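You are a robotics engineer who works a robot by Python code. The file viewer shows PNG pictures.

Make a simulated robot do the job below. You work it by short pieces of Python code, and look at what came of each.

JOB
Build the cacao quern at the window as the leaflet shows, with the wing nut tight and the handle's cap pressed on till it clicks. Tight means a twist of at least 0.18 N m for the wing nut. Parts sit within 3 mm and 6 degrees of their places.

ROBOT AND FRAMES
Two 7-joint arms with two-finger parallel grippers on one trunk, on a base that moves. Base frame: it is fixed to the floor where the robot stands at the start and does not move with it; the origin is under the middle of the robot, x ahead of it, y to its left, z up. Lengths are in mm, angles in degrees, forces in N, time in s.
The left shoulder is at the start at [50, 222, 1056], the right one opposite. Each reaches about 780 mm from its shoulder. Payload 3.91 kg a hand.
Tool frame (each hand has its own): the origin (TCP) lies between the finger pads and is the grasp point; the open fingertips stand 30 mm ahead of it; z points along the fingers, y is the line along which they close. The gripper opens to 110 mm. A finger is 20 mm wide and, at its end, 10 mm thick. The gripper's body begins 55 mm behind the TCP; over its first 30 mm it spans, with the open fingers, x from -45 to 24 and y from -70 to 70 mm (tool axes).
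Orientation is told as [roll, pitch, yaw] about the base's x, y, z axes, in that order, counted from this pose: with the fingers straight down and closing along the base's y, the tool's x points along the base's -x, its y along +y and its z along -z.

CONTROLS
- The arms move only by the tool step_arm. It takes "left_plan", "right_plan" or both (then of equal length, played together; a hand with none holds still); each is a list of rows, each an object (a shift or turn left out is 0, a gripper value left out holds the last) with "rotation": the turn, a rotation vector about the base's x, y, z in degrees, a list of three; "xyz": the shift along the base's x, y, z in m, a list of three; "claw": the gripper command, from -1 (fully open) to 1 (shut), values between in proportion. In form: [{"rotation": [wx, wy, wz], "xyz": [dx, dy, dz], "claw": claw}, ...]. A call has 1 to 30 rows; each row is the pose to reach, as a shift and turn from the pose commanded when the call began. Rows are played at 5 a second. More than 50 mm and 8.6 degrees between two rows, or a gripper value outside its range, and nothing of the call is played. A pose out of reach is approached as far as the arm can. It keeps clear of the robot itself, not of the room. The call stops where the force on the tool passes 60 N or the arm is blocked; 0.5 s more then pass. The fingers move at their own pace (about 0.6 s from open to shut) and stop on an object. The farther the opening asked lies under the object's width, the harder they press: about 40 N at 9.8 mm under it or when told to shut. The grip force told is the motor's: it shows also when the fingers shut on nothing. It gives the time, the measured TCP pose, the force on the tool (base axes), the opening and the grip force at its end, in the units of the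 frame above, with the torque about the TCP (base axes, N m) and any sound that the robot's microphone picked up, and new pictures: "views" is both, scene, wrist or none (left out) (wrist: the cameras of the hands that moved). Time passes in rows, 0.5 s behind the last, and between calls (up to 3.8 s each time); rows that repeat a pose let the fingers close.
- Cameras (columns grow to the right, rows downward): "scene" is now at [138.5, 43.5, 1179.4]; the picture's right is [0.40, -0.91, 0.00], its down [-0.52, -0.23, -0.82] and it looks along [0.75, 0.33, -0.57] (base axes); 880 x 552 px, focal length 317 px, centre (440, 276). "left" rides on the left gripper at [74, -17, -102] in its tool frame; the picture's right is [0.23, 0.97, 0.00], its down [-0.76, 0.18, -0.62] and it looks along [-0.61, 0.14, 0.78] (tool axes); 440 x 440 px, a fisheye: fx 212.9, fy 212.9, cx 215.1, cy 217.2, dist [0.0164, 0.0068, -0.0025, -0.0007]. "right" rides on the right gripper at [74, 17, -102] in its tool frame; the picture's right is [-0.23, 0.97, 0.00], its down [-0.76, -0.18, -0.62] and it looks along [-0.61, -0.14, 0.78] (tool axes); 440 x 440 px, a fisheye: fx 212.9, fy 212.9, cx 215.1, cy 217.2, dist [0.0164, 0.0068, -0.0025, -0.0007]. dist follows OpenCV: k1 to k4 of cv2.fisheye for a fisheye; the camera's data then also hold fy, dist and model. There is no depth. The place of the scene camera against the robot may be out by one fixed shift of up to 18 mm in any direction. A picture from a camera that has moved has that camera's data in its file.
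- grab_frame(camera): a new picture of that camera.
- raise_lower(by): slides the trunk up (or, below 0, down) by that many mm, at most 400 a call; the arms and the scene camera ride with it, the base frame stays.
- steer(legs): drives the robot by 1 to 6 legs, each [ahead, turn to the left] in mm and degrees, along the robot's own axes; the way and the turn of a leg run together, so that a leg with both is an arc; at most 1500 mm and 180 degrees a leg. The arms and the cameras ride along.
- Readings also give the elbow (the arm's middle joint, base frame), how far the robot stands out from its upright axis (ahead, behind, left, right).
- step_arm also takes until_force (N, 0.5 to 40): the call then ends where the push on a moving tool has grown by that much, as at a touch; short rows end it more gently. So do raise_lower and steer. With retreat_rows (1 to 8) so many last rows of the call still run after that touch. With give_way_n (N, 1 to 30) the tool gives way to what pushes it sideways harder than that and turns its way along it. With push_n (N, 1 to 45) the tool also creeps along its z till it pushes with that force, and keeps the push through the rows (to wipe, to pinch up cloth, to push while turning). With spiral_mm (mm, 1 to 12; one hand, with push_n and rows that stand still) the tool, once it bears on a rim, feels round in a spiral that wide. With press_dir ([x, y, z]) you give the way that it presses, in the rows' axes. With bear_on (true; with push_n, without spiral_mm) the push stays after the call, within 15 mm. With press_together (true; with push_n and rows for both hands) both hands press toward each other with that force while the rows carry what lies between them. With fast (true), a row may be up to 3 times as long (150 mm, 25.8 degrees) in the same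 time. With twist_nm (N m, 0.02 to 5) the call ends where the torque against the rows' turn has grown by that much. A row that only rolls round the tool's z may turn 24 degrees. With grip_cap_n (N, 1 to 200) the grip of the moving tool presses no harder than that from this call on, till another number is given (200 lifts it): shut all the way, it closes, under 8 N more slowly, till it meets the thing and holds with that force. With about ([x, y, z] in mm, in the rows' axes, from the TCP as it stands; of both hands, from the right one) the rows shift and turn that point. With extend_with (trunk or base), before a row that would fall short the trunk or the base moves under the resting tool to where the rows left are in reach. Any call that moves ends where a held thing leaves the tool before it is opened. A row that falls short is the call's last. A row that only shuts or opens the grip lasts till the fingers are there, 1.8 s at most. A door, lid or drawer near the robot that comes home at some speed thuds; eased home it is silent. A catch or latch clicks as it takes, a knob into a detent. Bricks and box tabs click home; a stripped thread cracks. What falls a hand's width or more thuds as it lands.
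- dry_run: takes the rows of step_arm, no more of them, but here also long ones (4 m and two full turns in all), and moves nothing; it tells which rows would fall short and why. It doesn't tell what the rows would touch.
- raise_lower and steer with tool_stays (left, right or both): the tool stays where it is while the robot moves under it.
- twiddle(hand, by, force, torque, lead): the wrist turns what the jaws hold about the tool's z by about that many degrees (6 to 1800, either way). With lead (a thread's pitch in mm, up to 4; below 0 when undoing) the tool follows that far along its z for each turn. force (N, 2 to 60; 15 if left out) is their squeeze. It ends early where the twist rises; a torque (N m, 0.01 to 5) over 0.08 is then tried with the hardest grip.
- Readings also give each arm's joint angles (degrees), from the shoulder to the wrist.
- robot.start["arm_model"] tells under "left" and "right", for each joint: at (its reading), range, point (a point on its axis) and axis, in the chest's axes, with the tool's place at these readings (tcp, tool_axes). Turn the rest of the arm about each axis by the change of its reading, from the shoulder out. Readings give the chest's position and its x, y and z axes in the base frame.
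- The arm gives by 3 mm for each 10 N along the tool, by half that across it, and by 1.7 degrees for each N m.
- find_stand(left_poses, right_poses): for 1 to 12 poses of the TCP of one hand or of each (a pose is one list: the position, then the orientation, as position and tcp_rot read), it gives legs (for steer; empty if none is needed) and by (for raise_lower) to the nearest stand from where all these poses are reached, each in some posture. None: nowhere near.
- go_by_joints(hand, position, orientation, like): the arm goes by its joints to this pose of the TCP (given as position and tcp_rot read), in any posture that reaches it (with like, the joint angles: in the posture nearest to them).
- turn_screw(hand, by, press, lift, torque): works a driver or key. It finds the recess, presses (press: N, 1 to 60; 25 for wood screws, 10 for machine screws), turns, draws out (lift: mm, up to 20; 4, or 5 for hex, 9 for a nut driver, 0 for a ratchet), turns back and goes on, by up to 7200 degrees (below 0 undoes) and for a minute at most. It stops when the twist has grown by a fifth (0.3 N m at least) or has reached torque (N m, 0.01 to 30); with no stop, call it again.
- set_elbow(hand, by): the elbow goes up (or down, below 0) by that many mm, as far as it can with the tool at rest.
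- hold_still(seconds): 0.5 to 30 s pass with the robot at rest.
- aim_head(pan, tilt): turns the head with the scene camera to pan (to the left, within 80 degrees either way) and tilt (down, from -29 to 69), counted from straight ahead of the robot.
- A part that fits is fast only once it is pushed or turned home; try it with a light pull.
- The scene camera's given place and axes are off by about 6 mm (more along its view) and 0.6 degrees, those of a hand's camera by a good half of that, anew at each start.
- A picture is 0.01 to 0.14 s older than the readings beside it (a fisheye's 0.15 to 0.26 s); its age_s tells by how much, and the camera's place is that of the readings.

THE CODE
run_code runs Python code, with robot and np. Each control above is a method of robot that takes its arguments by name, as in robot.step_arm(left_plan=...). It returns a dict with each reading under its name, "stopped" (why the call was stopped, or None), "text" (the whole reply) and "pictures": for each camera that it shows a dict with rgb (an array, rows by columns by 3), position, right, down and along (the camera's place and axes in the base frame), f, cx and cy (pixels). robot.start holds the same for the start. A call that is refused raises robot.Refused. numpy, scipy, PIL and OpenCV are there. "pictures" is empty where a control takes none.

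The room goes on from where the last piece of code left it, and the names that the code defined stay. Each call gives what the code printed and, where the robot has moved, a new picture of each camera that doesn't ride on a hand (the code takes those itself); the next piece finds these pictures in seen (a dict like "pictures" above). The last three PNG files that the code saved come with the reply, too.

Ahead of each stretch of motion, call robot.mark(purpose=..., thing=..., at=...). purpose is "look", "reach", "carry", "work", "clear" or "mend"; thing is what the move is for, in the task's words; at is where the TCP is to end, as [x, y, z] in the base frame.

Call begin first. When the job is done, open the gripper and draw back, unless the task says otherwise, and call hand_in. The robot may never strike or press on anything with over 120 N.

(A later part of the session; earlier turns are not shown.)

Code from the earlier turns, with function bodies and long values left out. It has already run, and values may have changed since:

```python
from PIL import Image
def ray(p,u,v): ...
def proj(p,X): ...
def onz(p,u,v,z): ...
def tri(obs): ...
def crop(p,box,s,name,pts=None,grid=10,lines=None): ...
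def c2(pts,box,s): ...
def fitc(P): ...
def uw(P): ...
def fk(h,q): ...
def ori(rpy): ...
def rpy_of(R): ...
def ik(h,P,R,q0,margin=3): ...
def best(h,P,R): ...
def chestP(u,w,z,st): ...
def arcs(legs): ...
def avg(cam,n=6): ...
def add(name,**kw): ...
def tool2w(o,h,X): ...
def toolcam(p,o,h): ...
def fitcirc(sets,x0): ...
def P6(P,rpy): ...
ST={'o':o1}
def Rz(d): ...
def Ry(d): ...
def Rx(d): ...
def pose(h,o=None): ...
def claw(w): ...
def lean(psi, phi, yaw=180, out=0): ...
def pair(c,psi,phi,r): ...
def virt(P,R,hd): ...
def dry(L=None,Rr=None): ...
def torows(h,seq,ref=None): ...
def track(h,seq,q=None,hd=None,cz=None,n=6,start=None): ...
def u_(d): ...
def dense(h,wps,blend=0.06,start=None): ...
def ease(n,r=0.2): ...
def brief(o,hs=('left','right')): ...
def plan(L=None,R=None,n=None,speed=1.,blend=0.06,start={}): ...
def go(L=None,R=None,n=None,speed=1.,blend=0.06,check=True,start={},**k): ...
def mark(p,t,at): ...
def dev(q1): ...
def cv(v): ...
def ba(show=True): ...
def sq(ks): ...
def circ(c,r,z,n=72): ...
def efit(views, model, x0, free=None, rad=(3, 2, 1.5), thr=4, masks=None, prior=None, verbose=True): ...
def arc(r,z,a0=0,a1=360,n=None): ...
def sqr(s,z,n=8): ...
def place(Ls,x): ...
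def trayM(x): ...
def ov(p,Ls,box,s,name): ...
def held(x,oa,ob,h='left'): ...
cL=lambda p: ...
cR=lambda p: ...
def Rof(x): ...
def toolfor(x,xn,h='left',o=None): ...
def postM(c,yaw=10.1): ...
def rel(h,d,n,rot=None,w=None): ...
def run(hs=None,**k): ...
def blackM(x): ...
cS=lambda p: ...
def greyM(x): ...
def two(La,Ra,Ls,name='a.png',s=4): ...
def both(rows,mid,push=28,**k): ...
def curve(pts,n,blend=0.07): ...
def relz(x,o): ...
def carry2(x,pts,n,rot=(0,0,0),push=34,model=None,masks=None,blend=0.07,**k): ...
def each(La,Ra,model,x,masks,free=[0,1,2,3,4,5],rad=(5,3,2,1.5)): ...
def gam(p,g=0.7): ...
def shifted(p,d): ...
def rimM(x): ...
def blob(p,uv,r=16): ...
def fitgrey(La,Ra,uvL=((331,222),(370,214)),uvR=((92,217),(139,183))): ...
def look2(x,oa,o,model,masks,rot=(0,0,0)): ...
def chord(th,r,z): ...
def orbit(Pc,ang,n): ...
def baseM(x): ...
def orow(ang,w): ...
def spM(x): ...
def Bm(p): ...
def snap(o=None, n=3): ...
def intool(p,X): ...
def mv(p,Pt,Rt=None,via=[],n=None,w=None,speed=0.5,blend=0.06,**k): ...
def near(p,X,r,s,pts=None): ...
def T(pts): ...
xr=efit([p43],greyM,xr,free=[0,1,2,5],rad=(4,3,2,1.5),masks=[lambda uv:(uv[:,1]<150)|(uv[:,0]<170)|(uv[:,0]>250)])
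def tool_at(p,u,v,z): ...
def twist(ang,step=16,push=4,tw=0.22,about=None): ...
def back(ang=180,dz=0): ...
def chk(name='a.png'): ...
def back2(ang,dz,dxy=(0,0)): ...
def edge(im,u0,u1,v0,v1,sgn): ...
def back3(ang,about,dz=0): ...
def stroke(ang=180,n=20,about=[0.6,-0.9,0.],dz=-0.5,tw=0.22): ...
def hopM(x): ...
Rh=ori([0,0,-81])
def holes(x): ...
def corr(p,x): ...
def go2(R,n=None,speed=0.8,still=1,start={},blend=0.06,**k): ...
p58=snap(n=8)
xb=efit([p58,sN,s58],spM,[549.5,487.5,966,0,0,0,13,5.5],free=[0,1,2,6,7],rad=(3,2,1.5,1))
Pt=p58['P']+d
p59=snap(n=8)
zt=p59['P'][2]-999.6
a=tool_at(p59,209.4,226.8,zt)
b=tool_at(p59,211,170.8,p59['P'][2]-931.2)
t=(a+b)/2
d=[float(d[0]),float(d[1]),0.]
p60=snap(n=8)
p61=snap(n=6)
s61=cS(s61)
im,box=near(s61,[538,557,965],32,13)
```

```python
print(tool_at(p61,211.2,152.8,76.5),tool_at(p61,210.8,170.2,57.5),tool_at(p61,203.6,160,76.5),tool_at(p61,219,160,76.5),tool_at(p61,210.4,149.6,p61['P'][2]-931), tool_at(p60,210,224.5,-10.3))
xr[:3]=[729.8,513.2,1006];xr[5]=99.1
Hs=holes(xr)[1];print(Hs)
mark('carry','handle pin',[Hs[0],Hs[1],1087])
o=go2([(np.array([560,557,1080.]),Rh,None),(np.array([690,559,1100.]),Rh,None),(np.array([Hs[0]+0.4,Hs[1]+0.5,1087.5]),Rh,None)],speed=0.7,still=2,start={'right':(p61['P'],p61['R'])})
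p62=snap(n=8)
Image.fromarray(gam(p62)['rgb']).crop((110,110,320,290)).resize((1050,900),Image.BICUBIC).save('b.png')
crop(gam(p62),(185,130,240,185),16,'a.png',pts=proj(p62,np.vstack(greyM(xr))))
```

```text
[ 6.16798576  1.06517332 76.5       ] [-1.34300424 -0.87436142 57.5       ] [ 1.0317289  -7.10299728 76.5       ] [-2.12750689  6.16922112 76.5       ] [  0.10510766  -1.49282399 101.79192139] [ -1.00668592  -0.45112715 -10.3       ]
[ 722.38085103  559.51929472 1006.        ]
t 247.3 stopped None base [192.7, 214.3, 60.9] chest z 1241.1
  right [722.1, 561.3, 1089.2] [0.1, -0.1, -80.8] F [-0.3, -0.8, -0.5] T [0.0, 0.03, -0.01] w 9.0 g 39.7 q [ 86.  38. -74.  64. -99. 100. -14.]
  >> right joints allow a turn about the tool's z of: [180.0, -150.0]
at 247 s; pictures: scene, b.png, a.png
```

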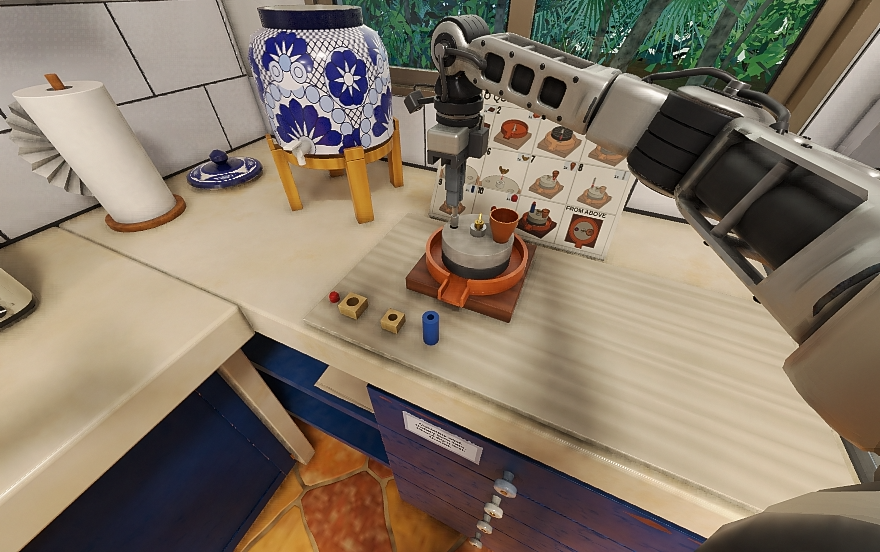

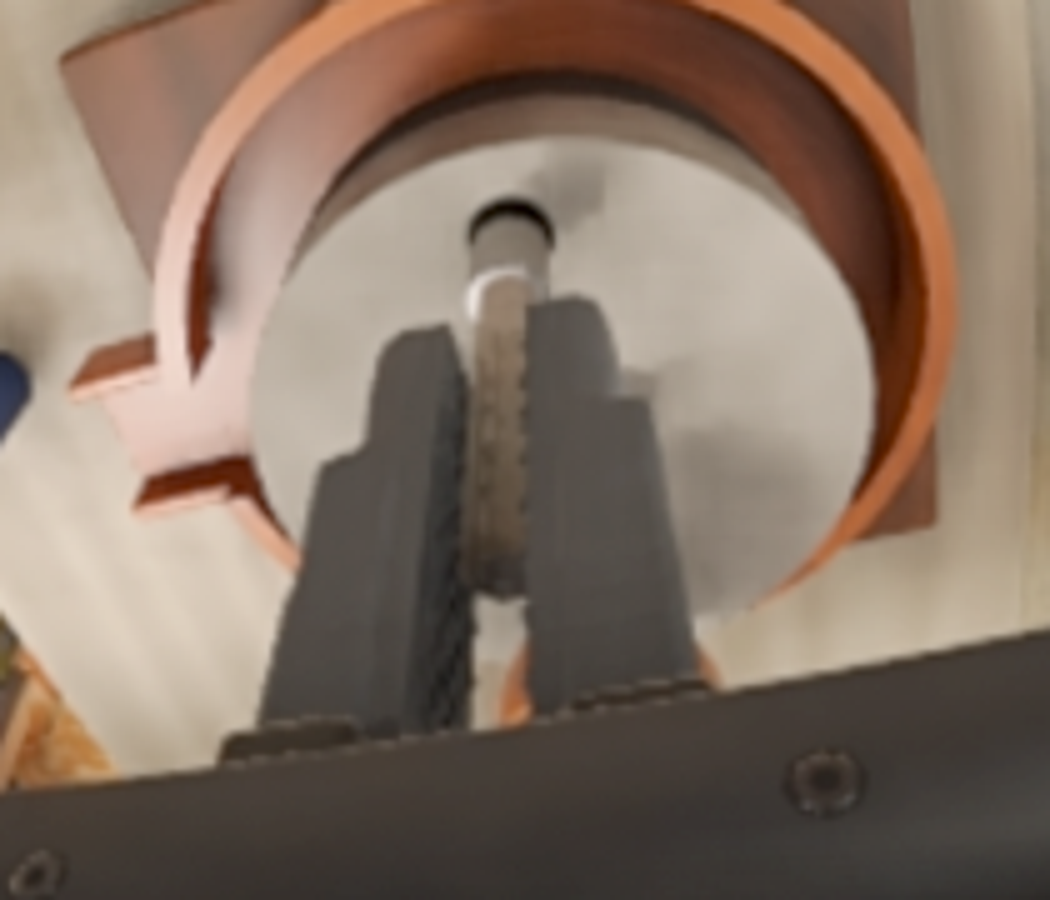

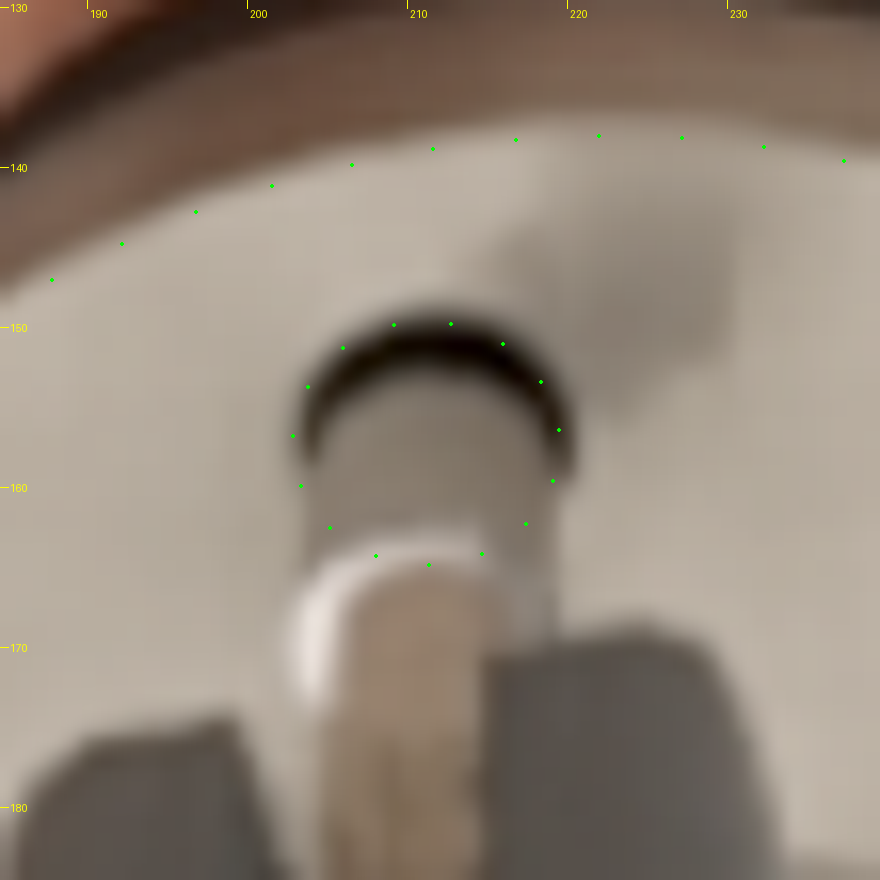

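```python
mk2=[lambda uv:~((uv[:,0]>165)&(uv[:,0]<255)&(uv[:,1]>159))&(uv[:,1]<235)]
x=efit([p62],greyM,xr,free=[0,1,2,5],rad=(3,2,1.5),masks=mk2)
print(p62['P'],intool(p62,holes(x)[1]))
def cirM(x): return [arc(x[3],0,n=40)+x[:3]]
def tcir(p,x,a0=-75,a1=75,n=24):  # circle in the tool frame
    return (arc(x[3],0,a0+13,a1+13,n)+x[:3])@p['R'].T+p['P']
zt=intool(p62,holes(x)[1])[2]
h=efit([p62],lambda x:[tcir(p62,x)],[-1,0,zt,7.6],free=[0,1],rad=(1.5,1))
f=efit([p62],lambda x:[tcir(p62,x,-65,65)],[-0.5,-0.5,76.5,6.8],free=[0,1],rad=(1.2,1))
crop(gam(p62),(195,142,230,175),24,'a.png',pts=proj(p62,np.vstack([tcir(p62,h),tcir(p62,f)])))
s62=avg('scene',8);s62['hd']=60.9;s62=cS(s62);im,box=near(s62,[722,560,1015],20,20);im.save('b.png')
```

```text
fit [ 730.17  514.64 1008.      0.      0.     98.84   64.37    6.38   10.32   42.84    7.62   46.91] n [69] mad 0.23
[ 722.80871427  560.5099313  1089.092743  ] [ 0.63  0.09 81.09]
fit [ 0.52  0.08 81.09  7.6 ] n [24] mad 0.14
fit [-0.78 -0.23 76.5   6.8 ] n [24] mad 0.03
at 247 s; pictures: a.png, b.png
```

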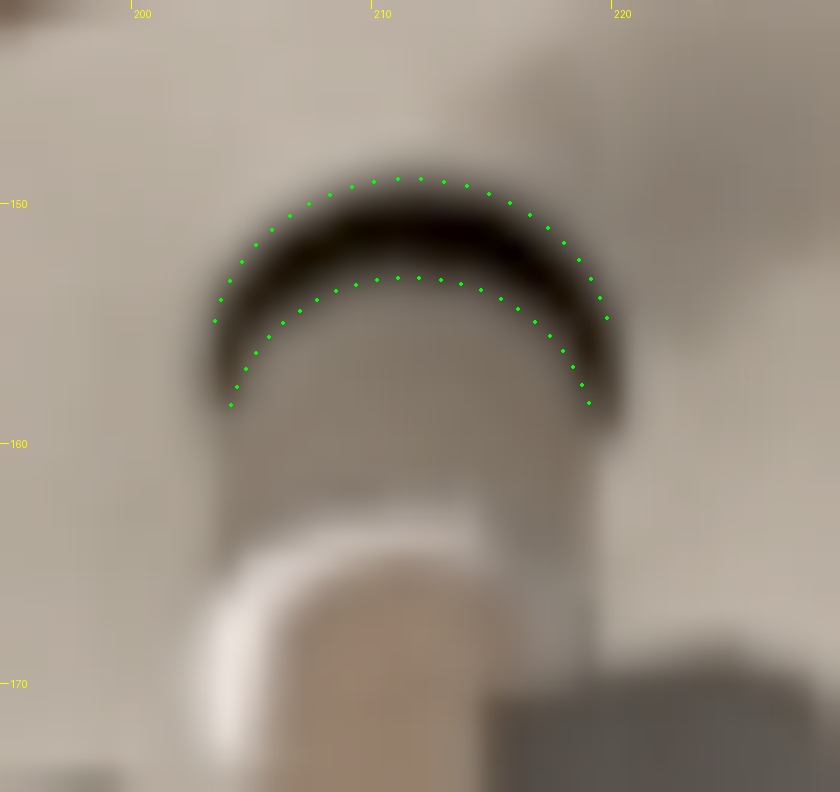

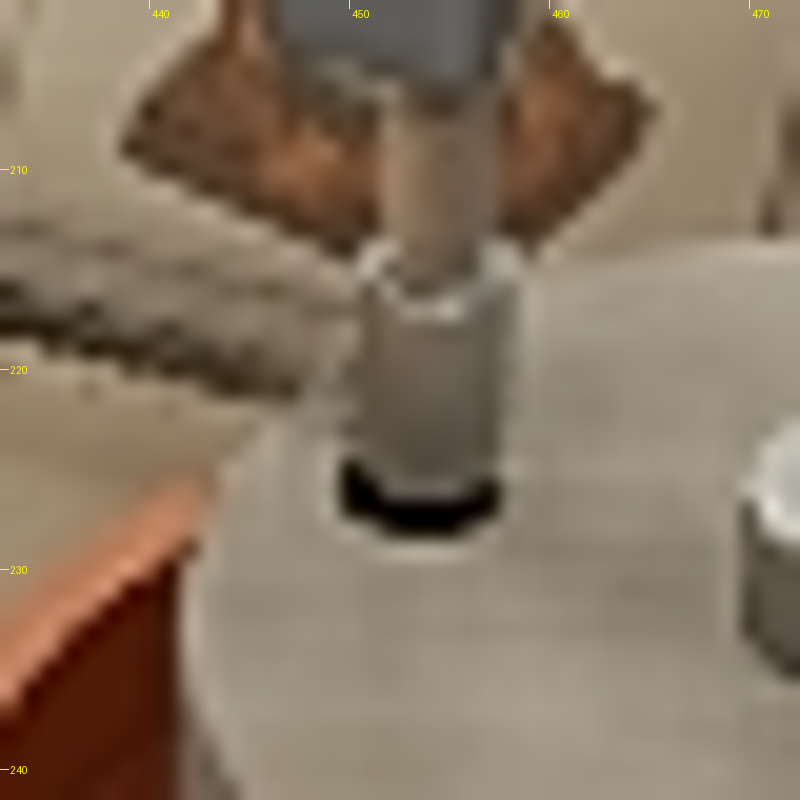

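```python
mark('carry','handle pin',[722.8,561.5,1064])
d=p62['R']@np.array([1.1,0.25,0])/1000
rows=[{'xyz':[float(d[0]),float(d[1]),-z/1000]} for z in (1,2.5,4,6,8,11,14,17,20,22,24,26,28,30,32,34)]
o=run(right_plan=rows,until_force=7)
p63=snap(n=6)
x=efit([p63],greyM,xr,free=[0,1,2,5],rad=(3,2,1.5),masks=mk2)
print(p63['P'],intool(p63,holes(x)[1]))
crop(gam(p63),(185,140,240,195),16,'a.png')
s63=avg('scene',8);s63['hd']=60.9;s63=cS(s63);im,box=near(s63,[722,560,1015],20,20);im.save('b.png')
```

```text
t 250.7 stopped stopped in row 14 (right hand): the force on the tool changed by as much as was asked; the commanded pose now lies on the row's line, as far along as the tool got base [192.7, 214.3, 60.9] chest z 1241.0
  right [722.7, 560.9, 1063.6] [0.1, -0.1, -80.8] F [0.4, -0.2, 1.8] T [-0.02, -0.03, 0.0] w 9.0 g 39.7 q [ 84.  38. -75.  64. -99.  98. -14.]
  >> right joints allow a turn about the tool's z of: [190.0, -150.0]
  >> stopped in row 14 (right hand): the force on the tool changed by as much as was asked; the commanded pose now lies on the row's line, as far along as the tool got
fit [ 729.85  513.94 1007.61    0.      0.    101.69   64.37    6.38   10.32   42.84    7.62   46.91] n [52] mad 0.19
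[ 722.81609056  560.74304517 1064.26204113] [-0.34 -2.58 56.65]
at 251 s; pictures: scene, a.png, b.png
```

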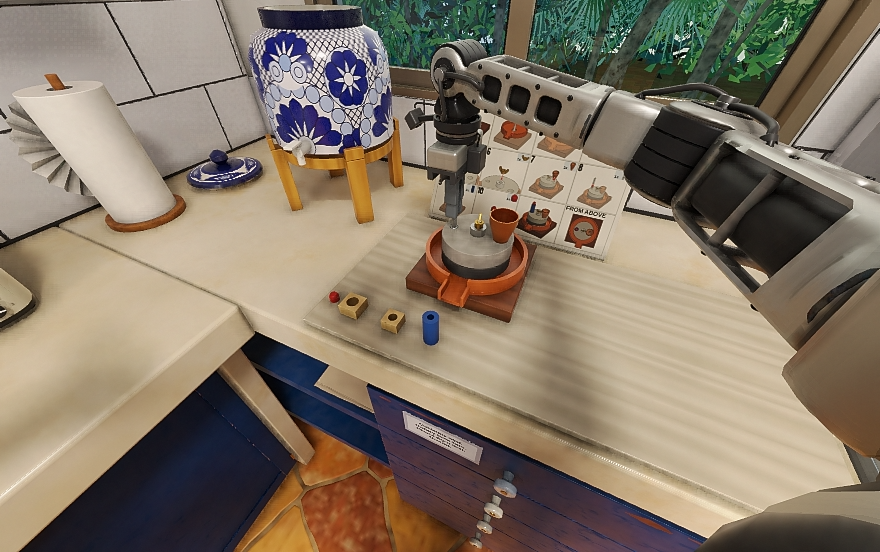

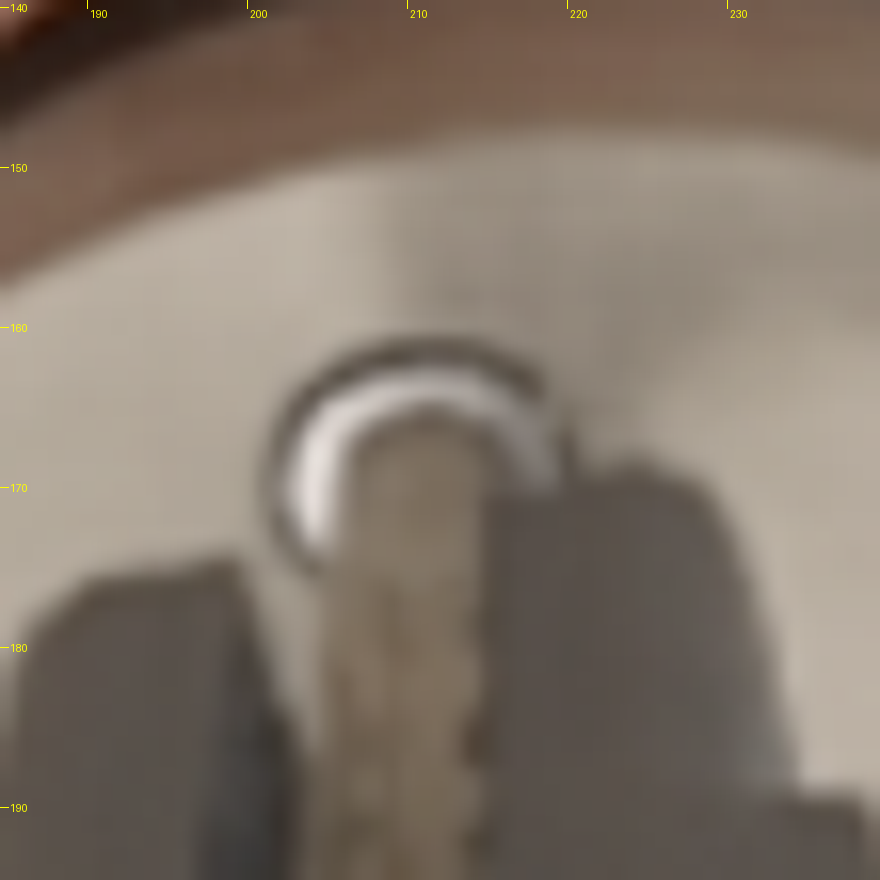

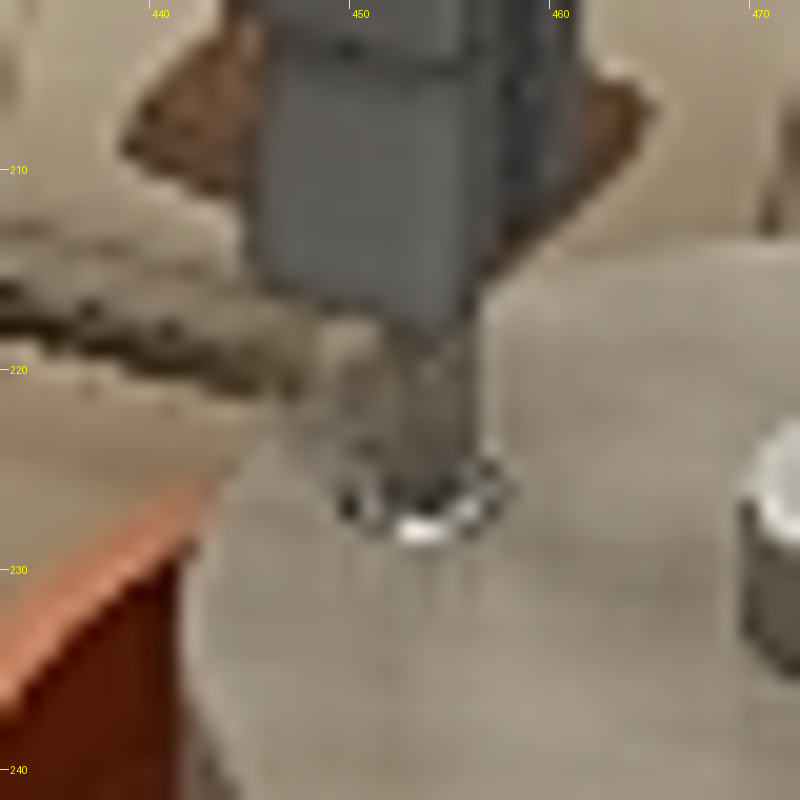

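```python
mark('clear','handle pin',[722.8,560.8,1116])
o=run(right_plan=[{'claw':claw(34)},{'xyz':[0,0,0.016]},{'xyz':[0,0,0.038]},{'xyz':[0,0,0.052]},{'xyz':[0,0,0.052]}]);ST['w_right']=34
p64=snap(n=8)
mk3=[lambda uv:~((((uv[:,0]>160)&(uv[:,0]<200))|((uv[:,0]>228)&(uv[:,0]<265)))&(uv[:,1]>160))&(uv[:,1]<235)]
x=efit([p64],greyM,xr,free=[0,1,2,5],rad=(3,2,1.5),masks=mk3)
print(p64['P'],intool(p64,holes(x)[1]))
crop(gam(p64),(180,125,245,195),13,'a.png')
s64=avg('scene',8);s64['hd']=60.9;s64=cS(s64);im,box=near(s64,[722,560,1045],24,18);im.save('b.png')
```

```text
t 252.2 stopped None base [192.7, 214.3, 60.9] chest z 1241.1
  right [722.9, 561.7, 1116.3] [0.1, -0.1, -80.8] F [0.3, -0.7, -1.2] T [0.01, -0.01, 0.02] w 33.7 g 0.0 q [ 89.  37. -74.  63. -98. 104. -14.]
  >> right joints allow a turn about the tool's z of: [190.0, -150.0]
fit [ 730.2   515.08 1007.85    0.      0.     97.78   64.37    6.38   10.32   42.84    7.62   46.91] n [72] mad 0.2
[ 722.84185689  561.65559659 1116.25379297] [ -0.04   0.95 108.4 ]
at 252 s; pictures: scene, a.png, b.png
```

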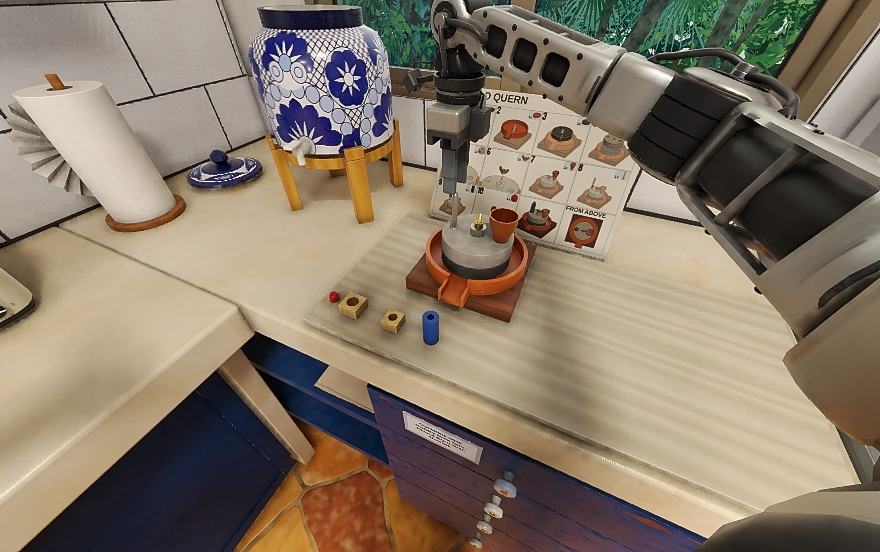

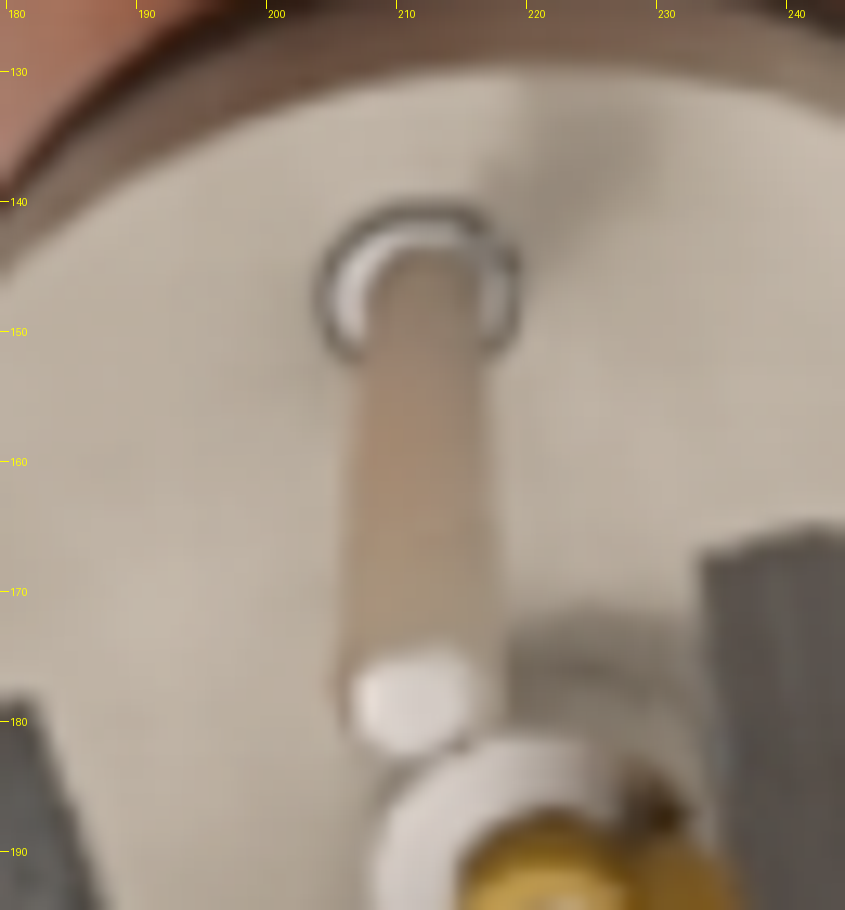

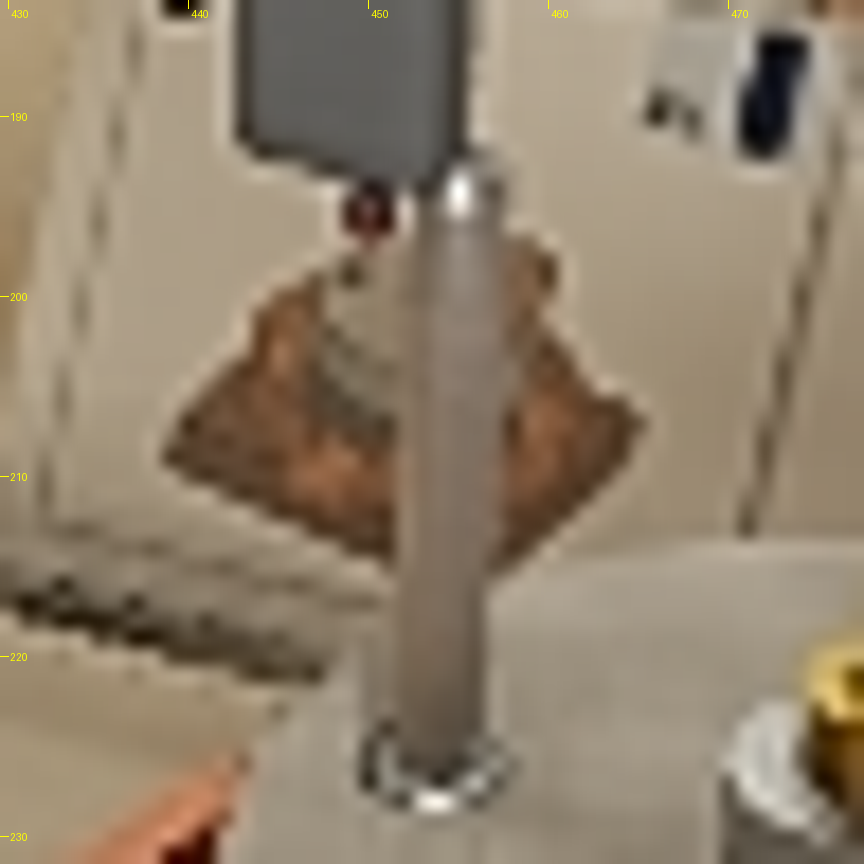

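```python
a=tool_at(p64,211.5,178.6,41.2);b=tool_at(p64,211.7,147.4,109.5);print(a,b,p64['R']@a+p64['P'],p64['R']@b+p64['P'])
print(tri([(p64,211.5,178.6),(s64,455.1,193.7)]),tri([(p64,211.7,147.4),(s64,453.6,226)]))
mark('reach','blue sleeve',[549.9,488.3,1010])
o=go2([(np.array([690,548,1118.]),Rh,36),(np.array([575,498,1060.]),Rh,46),(np.array([549.9,488.3,1010.]),Rh,46)],still=1)
p65=snap(n=8)
xb1=efit([p65],spM,xb,free=[0,1,6,7],rad=(5,3,2,1.5,1));print(intool(p65,xb1))
im,box=near(gam(p65),xb[:3]-[0,0,15],36,12,pts=proj(p65,np.vstack(spM(xb1))));im.save('a.png')
```

```text
[-0.52584435  0.06067784 41.2       ] [ -0.62573522  -0.41696734 109.5       ] [ 723.00865714  561.06399975 1075.05497763] [ 722.59118762  560.75294788 1006.75521856]
(array([ 722.9,  559.2, 1071.8]), [array([0.1, 0.1]), array([-0.1,  0. ])]) (array([ 722.9,  559.9, 1005.7]), [array([0.4, 0.4]), array([-0.3,  0.1])])
t 254.1 stopped None base [192.7, 214.3, 60.9] chest z 1241.1
  right [550.3, 488.6, 1010.5] [-0.1, 0.3, -81.2] F [0.6, -0.2, 0.4] T [0.01, 0.02, -0.01] w 45.6 g 0.1 q [  73.   46.  -76.  110. -101.   95.   24.]
  >> right joints allow a turn about the tool's z of: [150.0, -190.0]
fit [547.8  489.94 965.91   0.     0.     0.    12.61   5.19] n [37] mad 0.02
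[ 1.53 -1.69 45.28]
at 254 s; pictures: scene, a.png
```

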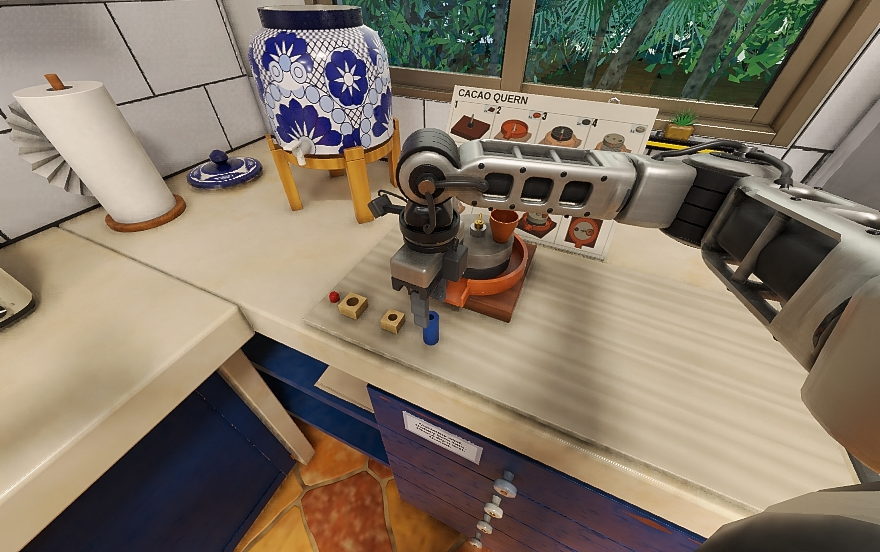

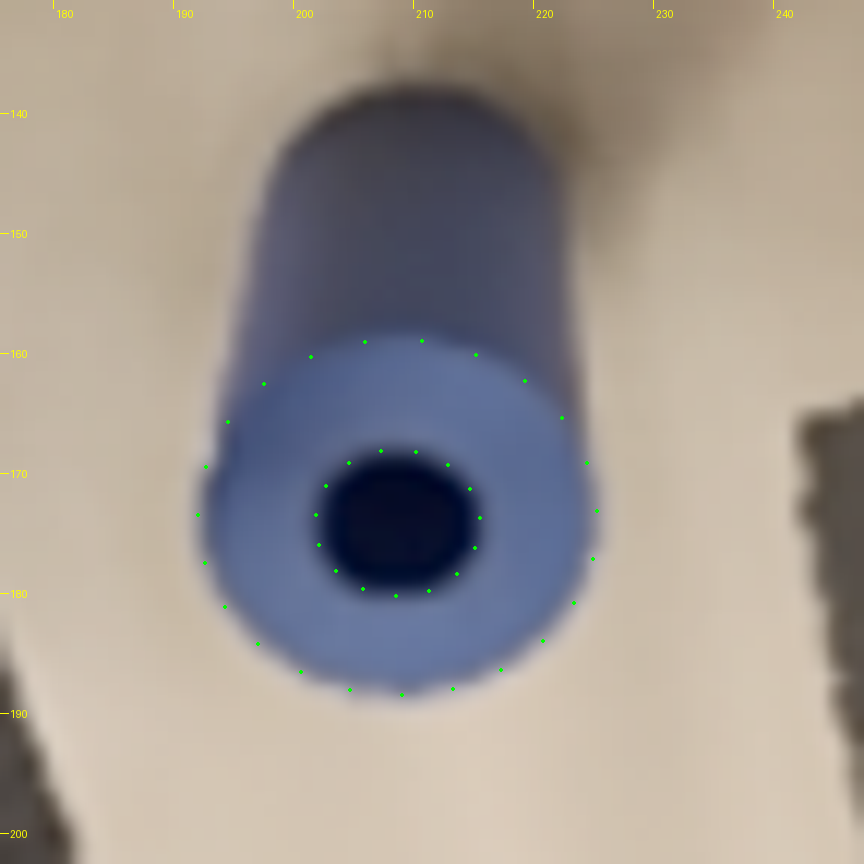

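```python
zb=p65['P'][2]-912.8
f=efit([p65],lambda x:[tcir(p65,x,-65,65)],[1.5,-1.5,zb,12.6],free=[0,1],rad=(2,1.2,1))
d=p65['R']@np.array([1.2,-1.2,0]);Pt=p65['P']+d;Pt[2]=965
mark('reach','blue sleeve',Pt)
o=go2([(Pt,Rh,38)],n=6,start={'right':(p65['P'],p65['R'])})
p66=snap(n=8)
xb2=efit([p66],spM,xb1,free=[0,1,2],rad=(5,3,2,1.5,1));print(intool(p66,xb2))
f=efit([p66],lambda x:[tcir(p66,x,-65,65)],[0,-.5,p66['P'][2]-912.8,12.6],free=[0,1],rad=(3,2,1.2,1))
im,box=near(gam(p66),xb[:3]-[0,0,22],48,9,pts=proj(p66,np.vstack(spM(xb2)+[tcir(p66,f)])));im.save('a.png')
```

```text
fit [ 1.47 -1.47 98.38 12.6 ] n [24] mad 0.02
t 256.1 stopped None base [192.7, 214.3, 60.9] chest z 1241.1
  right [547.4, 490.0, 963.9] [0.1, -0.1, -81.2] F [0.4, 0.5, -0.1] T [0.02, 0.01, -0.04] w 38.0 g 0.1 q [  68.   44.  -80.  108. -106.   90.   24.]
  >> right joints allow a turn about the tool's z of: [150.0, -190.0]
fit [549.9  490.74 968.08   0.     0.     0.    12.61   5.19] n [35] mad 0.17
[ 0.82  2.3  -4.42]
fit [ 0.27  2.05 50.85 12.6 ] n [24] mad 0.12
at 256 s; pictures: scene, a.png
```

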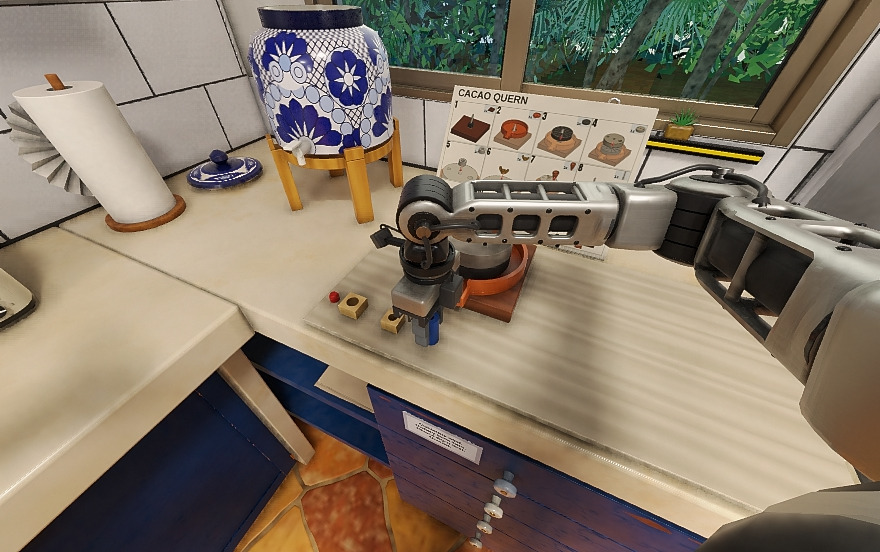

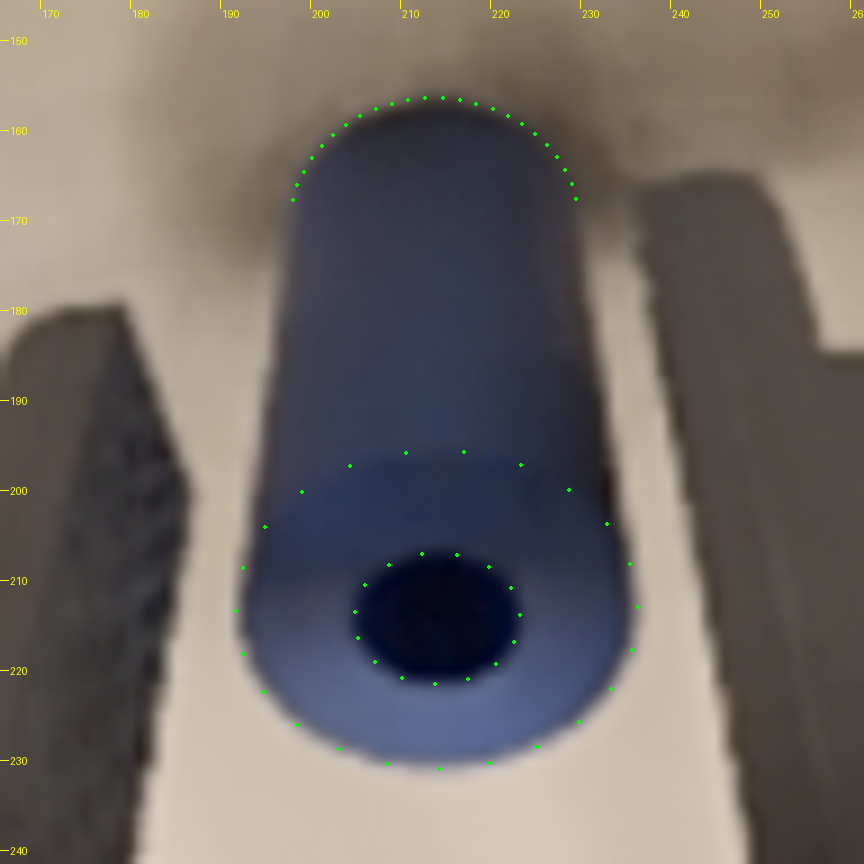

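```python
d=p66['R']@np.array([0.3,2.5,0])/1000;d=[float(d[0]),float(d[1]),0.]
o=run(right_plan=[{'xyz':d,'claw':claw(33)},{'xyz':d,'claw':claw(17)},{'xyz':d,'claw':claw(17)}]);ST['w_right']=17
p67=snap(n=8)
def tfull(p,x): return [(arc(x[3],0,n=24)+x[:3])@p['R'].T+p['P']]
g=efit([p67],lambda x:tfull(p67,x),[0,-.4,-3,5.2],free=[0,1],rad=(3,2,1.2,1))
f=efit([p67],lambda x:[tcir(p67,x,-65,55)],[0,-.5,p67['P'][2]-912.8,12.6],free=[0,1],rad=(3,2,1.2,1))
im,box=near(gam(p67),xb[:3]-[0,0,22],48,9,pts=proj(p67,np.vstack(tfull(p67,g)+[tcir(p67,f)])));im.save('a.png')
```

```text
t 257.0 stopped None base [192.7, 214.3, 60.9] chest z 1241.1
  right [549.5, 489.4, 963.3] [0.0, -0.1, -81.2] F [-0.2, -1.9, -0.4] T [-0.06, 0.0, 0.03] w 25.3 g 33.0 q [  68.   45.  -80.  107. -106.   90.   23.]
  >> right joints allow a turn about the tool's z of: [150.0, -190.0]
fit [ 0.27 -0.31 -3.    5.2 ] n [24] mad 0.26
fit [ 0.97  0.18 50.32 12.6 ] n [24] mad 0.02
at 257 s; pictures: scene, a.png
```

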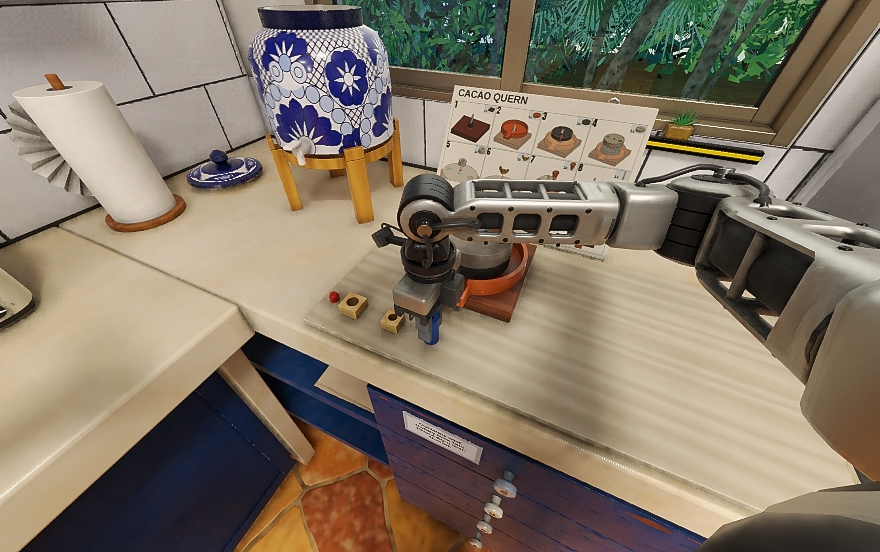

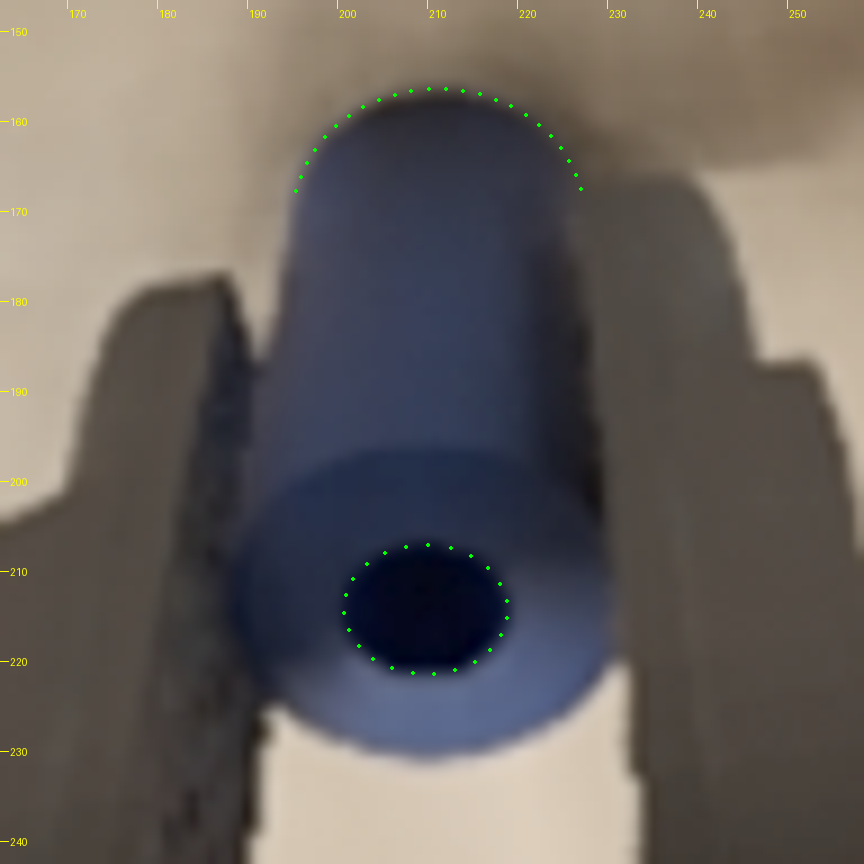

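```python
mark('carry','blue sleeve',[722.7,560,1130])
o=go2([(np.array([551,490,1040.]),Rh,None),(np.array([620,518,1130.]),Rh,None),(np.array([705,553,1142.]),Rh,None),(np.array([722.7,560,1130.]),Rh,None)],speed=0.75,still=2,start={'right':(p67['P'],p67['R'])})
p68=snap(n=8)
x=efit([p68],greyM,xr,free=[0,1,2,5],rad=(3,2,1.5),masks=[lambda uv:~((uv[:,0]>160)&(uv[:,0]<265)&(uv[:,1]>150))&(uv[:,1]<235)])
print(p68['P'],intool(p68,holes(x)[1]))
crop(gam(p68),(185,122,240,182),15,'a.png')
s68=avg('scene',8);s68['hd']=60.9;s68=cS(s68);im,box=near(s68,[722,560,1070],24,18);im.save('b.png')
```

```text
t 259.7 stopped None base [192.7, 214.3, 60.9] chest z 1241.1
  right [723.5, 561.0, 1130.2] [-0.1, -0.1, -80.8] F [0.4, 0.5, -1.1] T [0.02, 0.03, 0.01] w 25.3 g 33.2 q [ 90.  37. -72.  61. -99. 106. -15.]
  >> right joints allow a turn about the tool's z of: [190.0, -150.0]
fit [ 730.7   514.95 1007.76    0.      0.     97.65   64.37    6.38   10.32   42.84    7.62   46.91] n [56] mad 0.16
[ 723.41707163  561.28323997 1130.42949114] [  0.2    1.23 122.67]
at 260 s; pictures: scene, a.png, b.png
```

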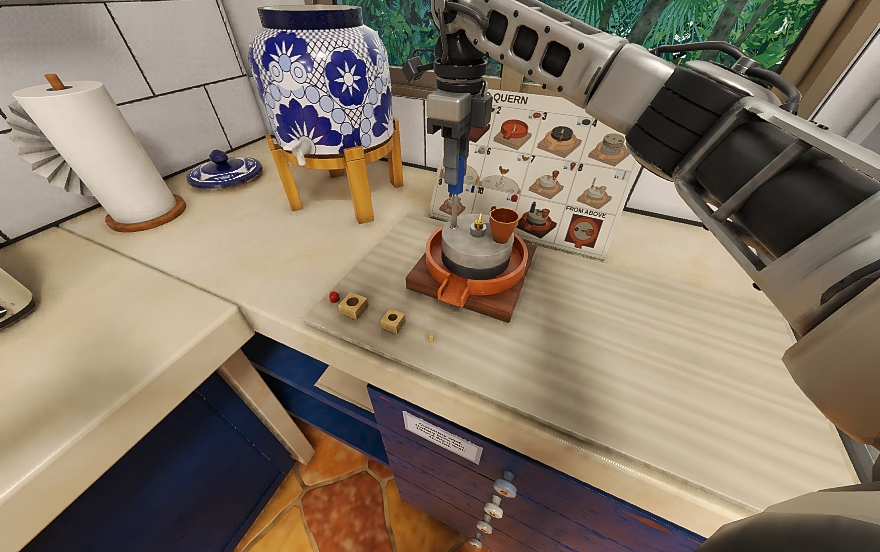

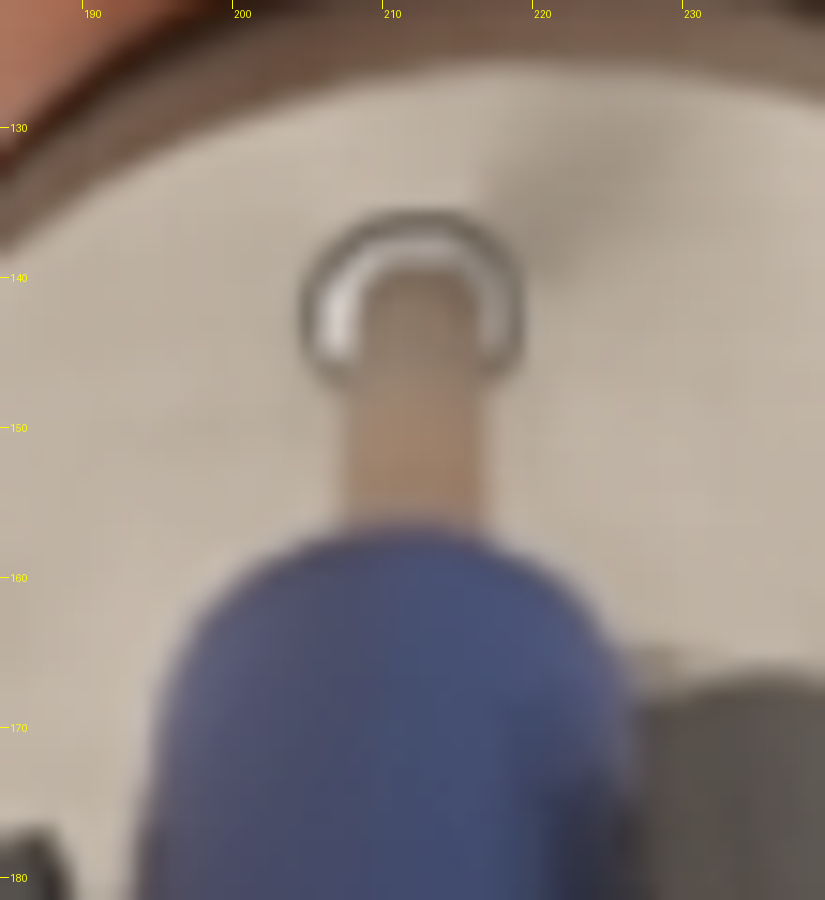

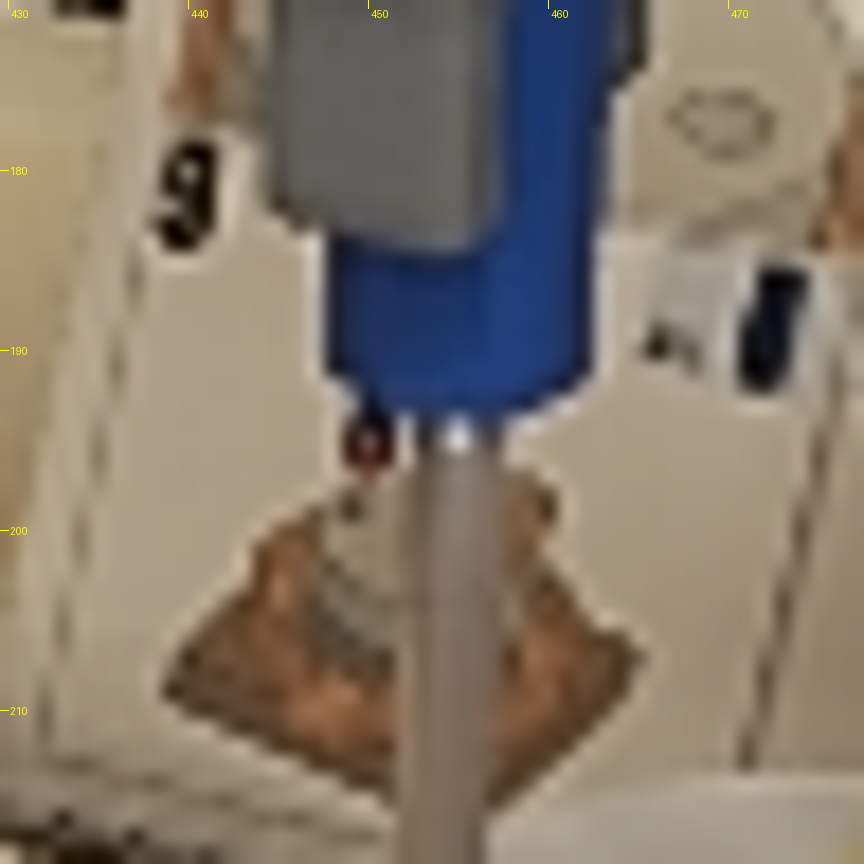

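```python
f=efit([p68],lambda x:[tcir(p68,x,-65,55)],[0.5,0,50.5,12.6],free=[0,1],rad=(2,1.2,1))
g=efit([p68],lambda x:tfull(p68,x),[0,-.4,-3,5.2],free=[0,1],rad=(3,2,1.2,1))
print(tool_at(p68,212.1,142.4,123.7), tool_at(p68,212.1,155,90),tool_at(p64,211.6,165,66))
im,box=near(s68,[549,488,913],14,24);im.save('b.png')
# predicted look of the pin top and sleeve in the scene picture
im=s68['rgb'].astype(float)
for v in (187,189,190,197,199): print(v,(im[v,445:466,2]-im[v,445:466,0]).round().astype(int) if v<195 else im[v,449:461].mean(1).round().astype(int))
```

```text
fit [ 0.82  0.06 50.5  12.6 ] n [24] mad 0.01
fit [ 0.28 -0.3  -3.    5.2 ] n [24] mad 0.24
[ -0.04785167   0.03491415 123.7       ] [-1.33832079 -0.02344093 90.        ] [-0.74036588 -0.14006534 66.        ]
187 [-39 -36 -19  13  42  58  64  66  67  69  72  77  84  87  86  80  64  30 -10 -31 -31]
189 [-39 -35 -18  14  43  59  66  69  71  74  76  80  86  89  87  80  63  28 -11 -30 -29]
190 [-39 -36 -20  12  42  59  67  72  74  78  81  84  88  89  87  79  60  25 -13 -31 -30]
197 [138  86 140 118  82 105 127 117 103 108 110 167]
199 [ 55 103 127 107  87 111 123 116 107  93  94  59]
at 260 s; pictures: b.png
```

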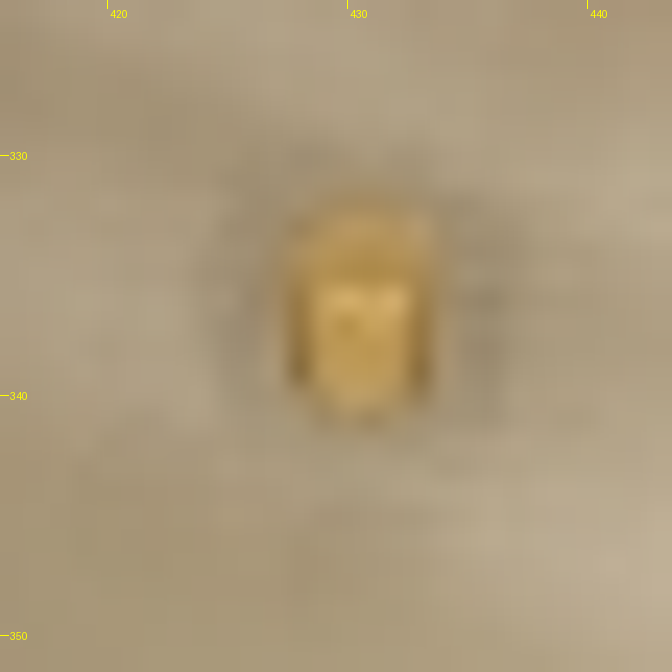

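```python
mark('carry','blue sleeve',[723,560.7,1056])
d=p68['R']@np.array([-0.6,0.35,0])/1000
zs=[1,2.5,4,5.5,7,9,12,16,21,26,31,36,41,46,51,56,61,65,68,70.5,72.5,74.5,76.5,78.5,80.5]
rows=[{'xyz':[float(d[0]),float(d[1]),-z/1000]} for z in zs]
o=run(right_plan=rows,until_force=6)
p69=snap(n=6)
crop(gam(p69),(170,140,255,250),8,'a.png')
s69=avg('scene',8);s69['hd']=60.9;s69=cS(s69);im,box=near(s69,[722,560,1045],26,16);im.save('b.png')
```

```text
t 265.0 stopped stopped in row 24 (right hand): the force on the tool changed by as much as was asked; the commanded pose now lies on the row's line, as far along as the tool got base [192.7, 214.3, 60.9] chest z 1241.0
  right [724.9, 558.9, 1058.5] [-0.1, -0.1, -80.8] F [-0.4, -1.0, 0.8] T [-0.03, 0.0, 0.0] w 25.3 g 32.5 q [  82.   38.  -74.   64. -100.   98.  -14.]
  >> right joints allow a turn about the tool's z of: [190.0, -150.0]
  >> stopped in row 24 (right hand): the force on the tool changed by as much as was asked; the commanded pose now lies on the row's line, as far along as the tool got
at 265 s; pictures: scene, a.png, b.png
```

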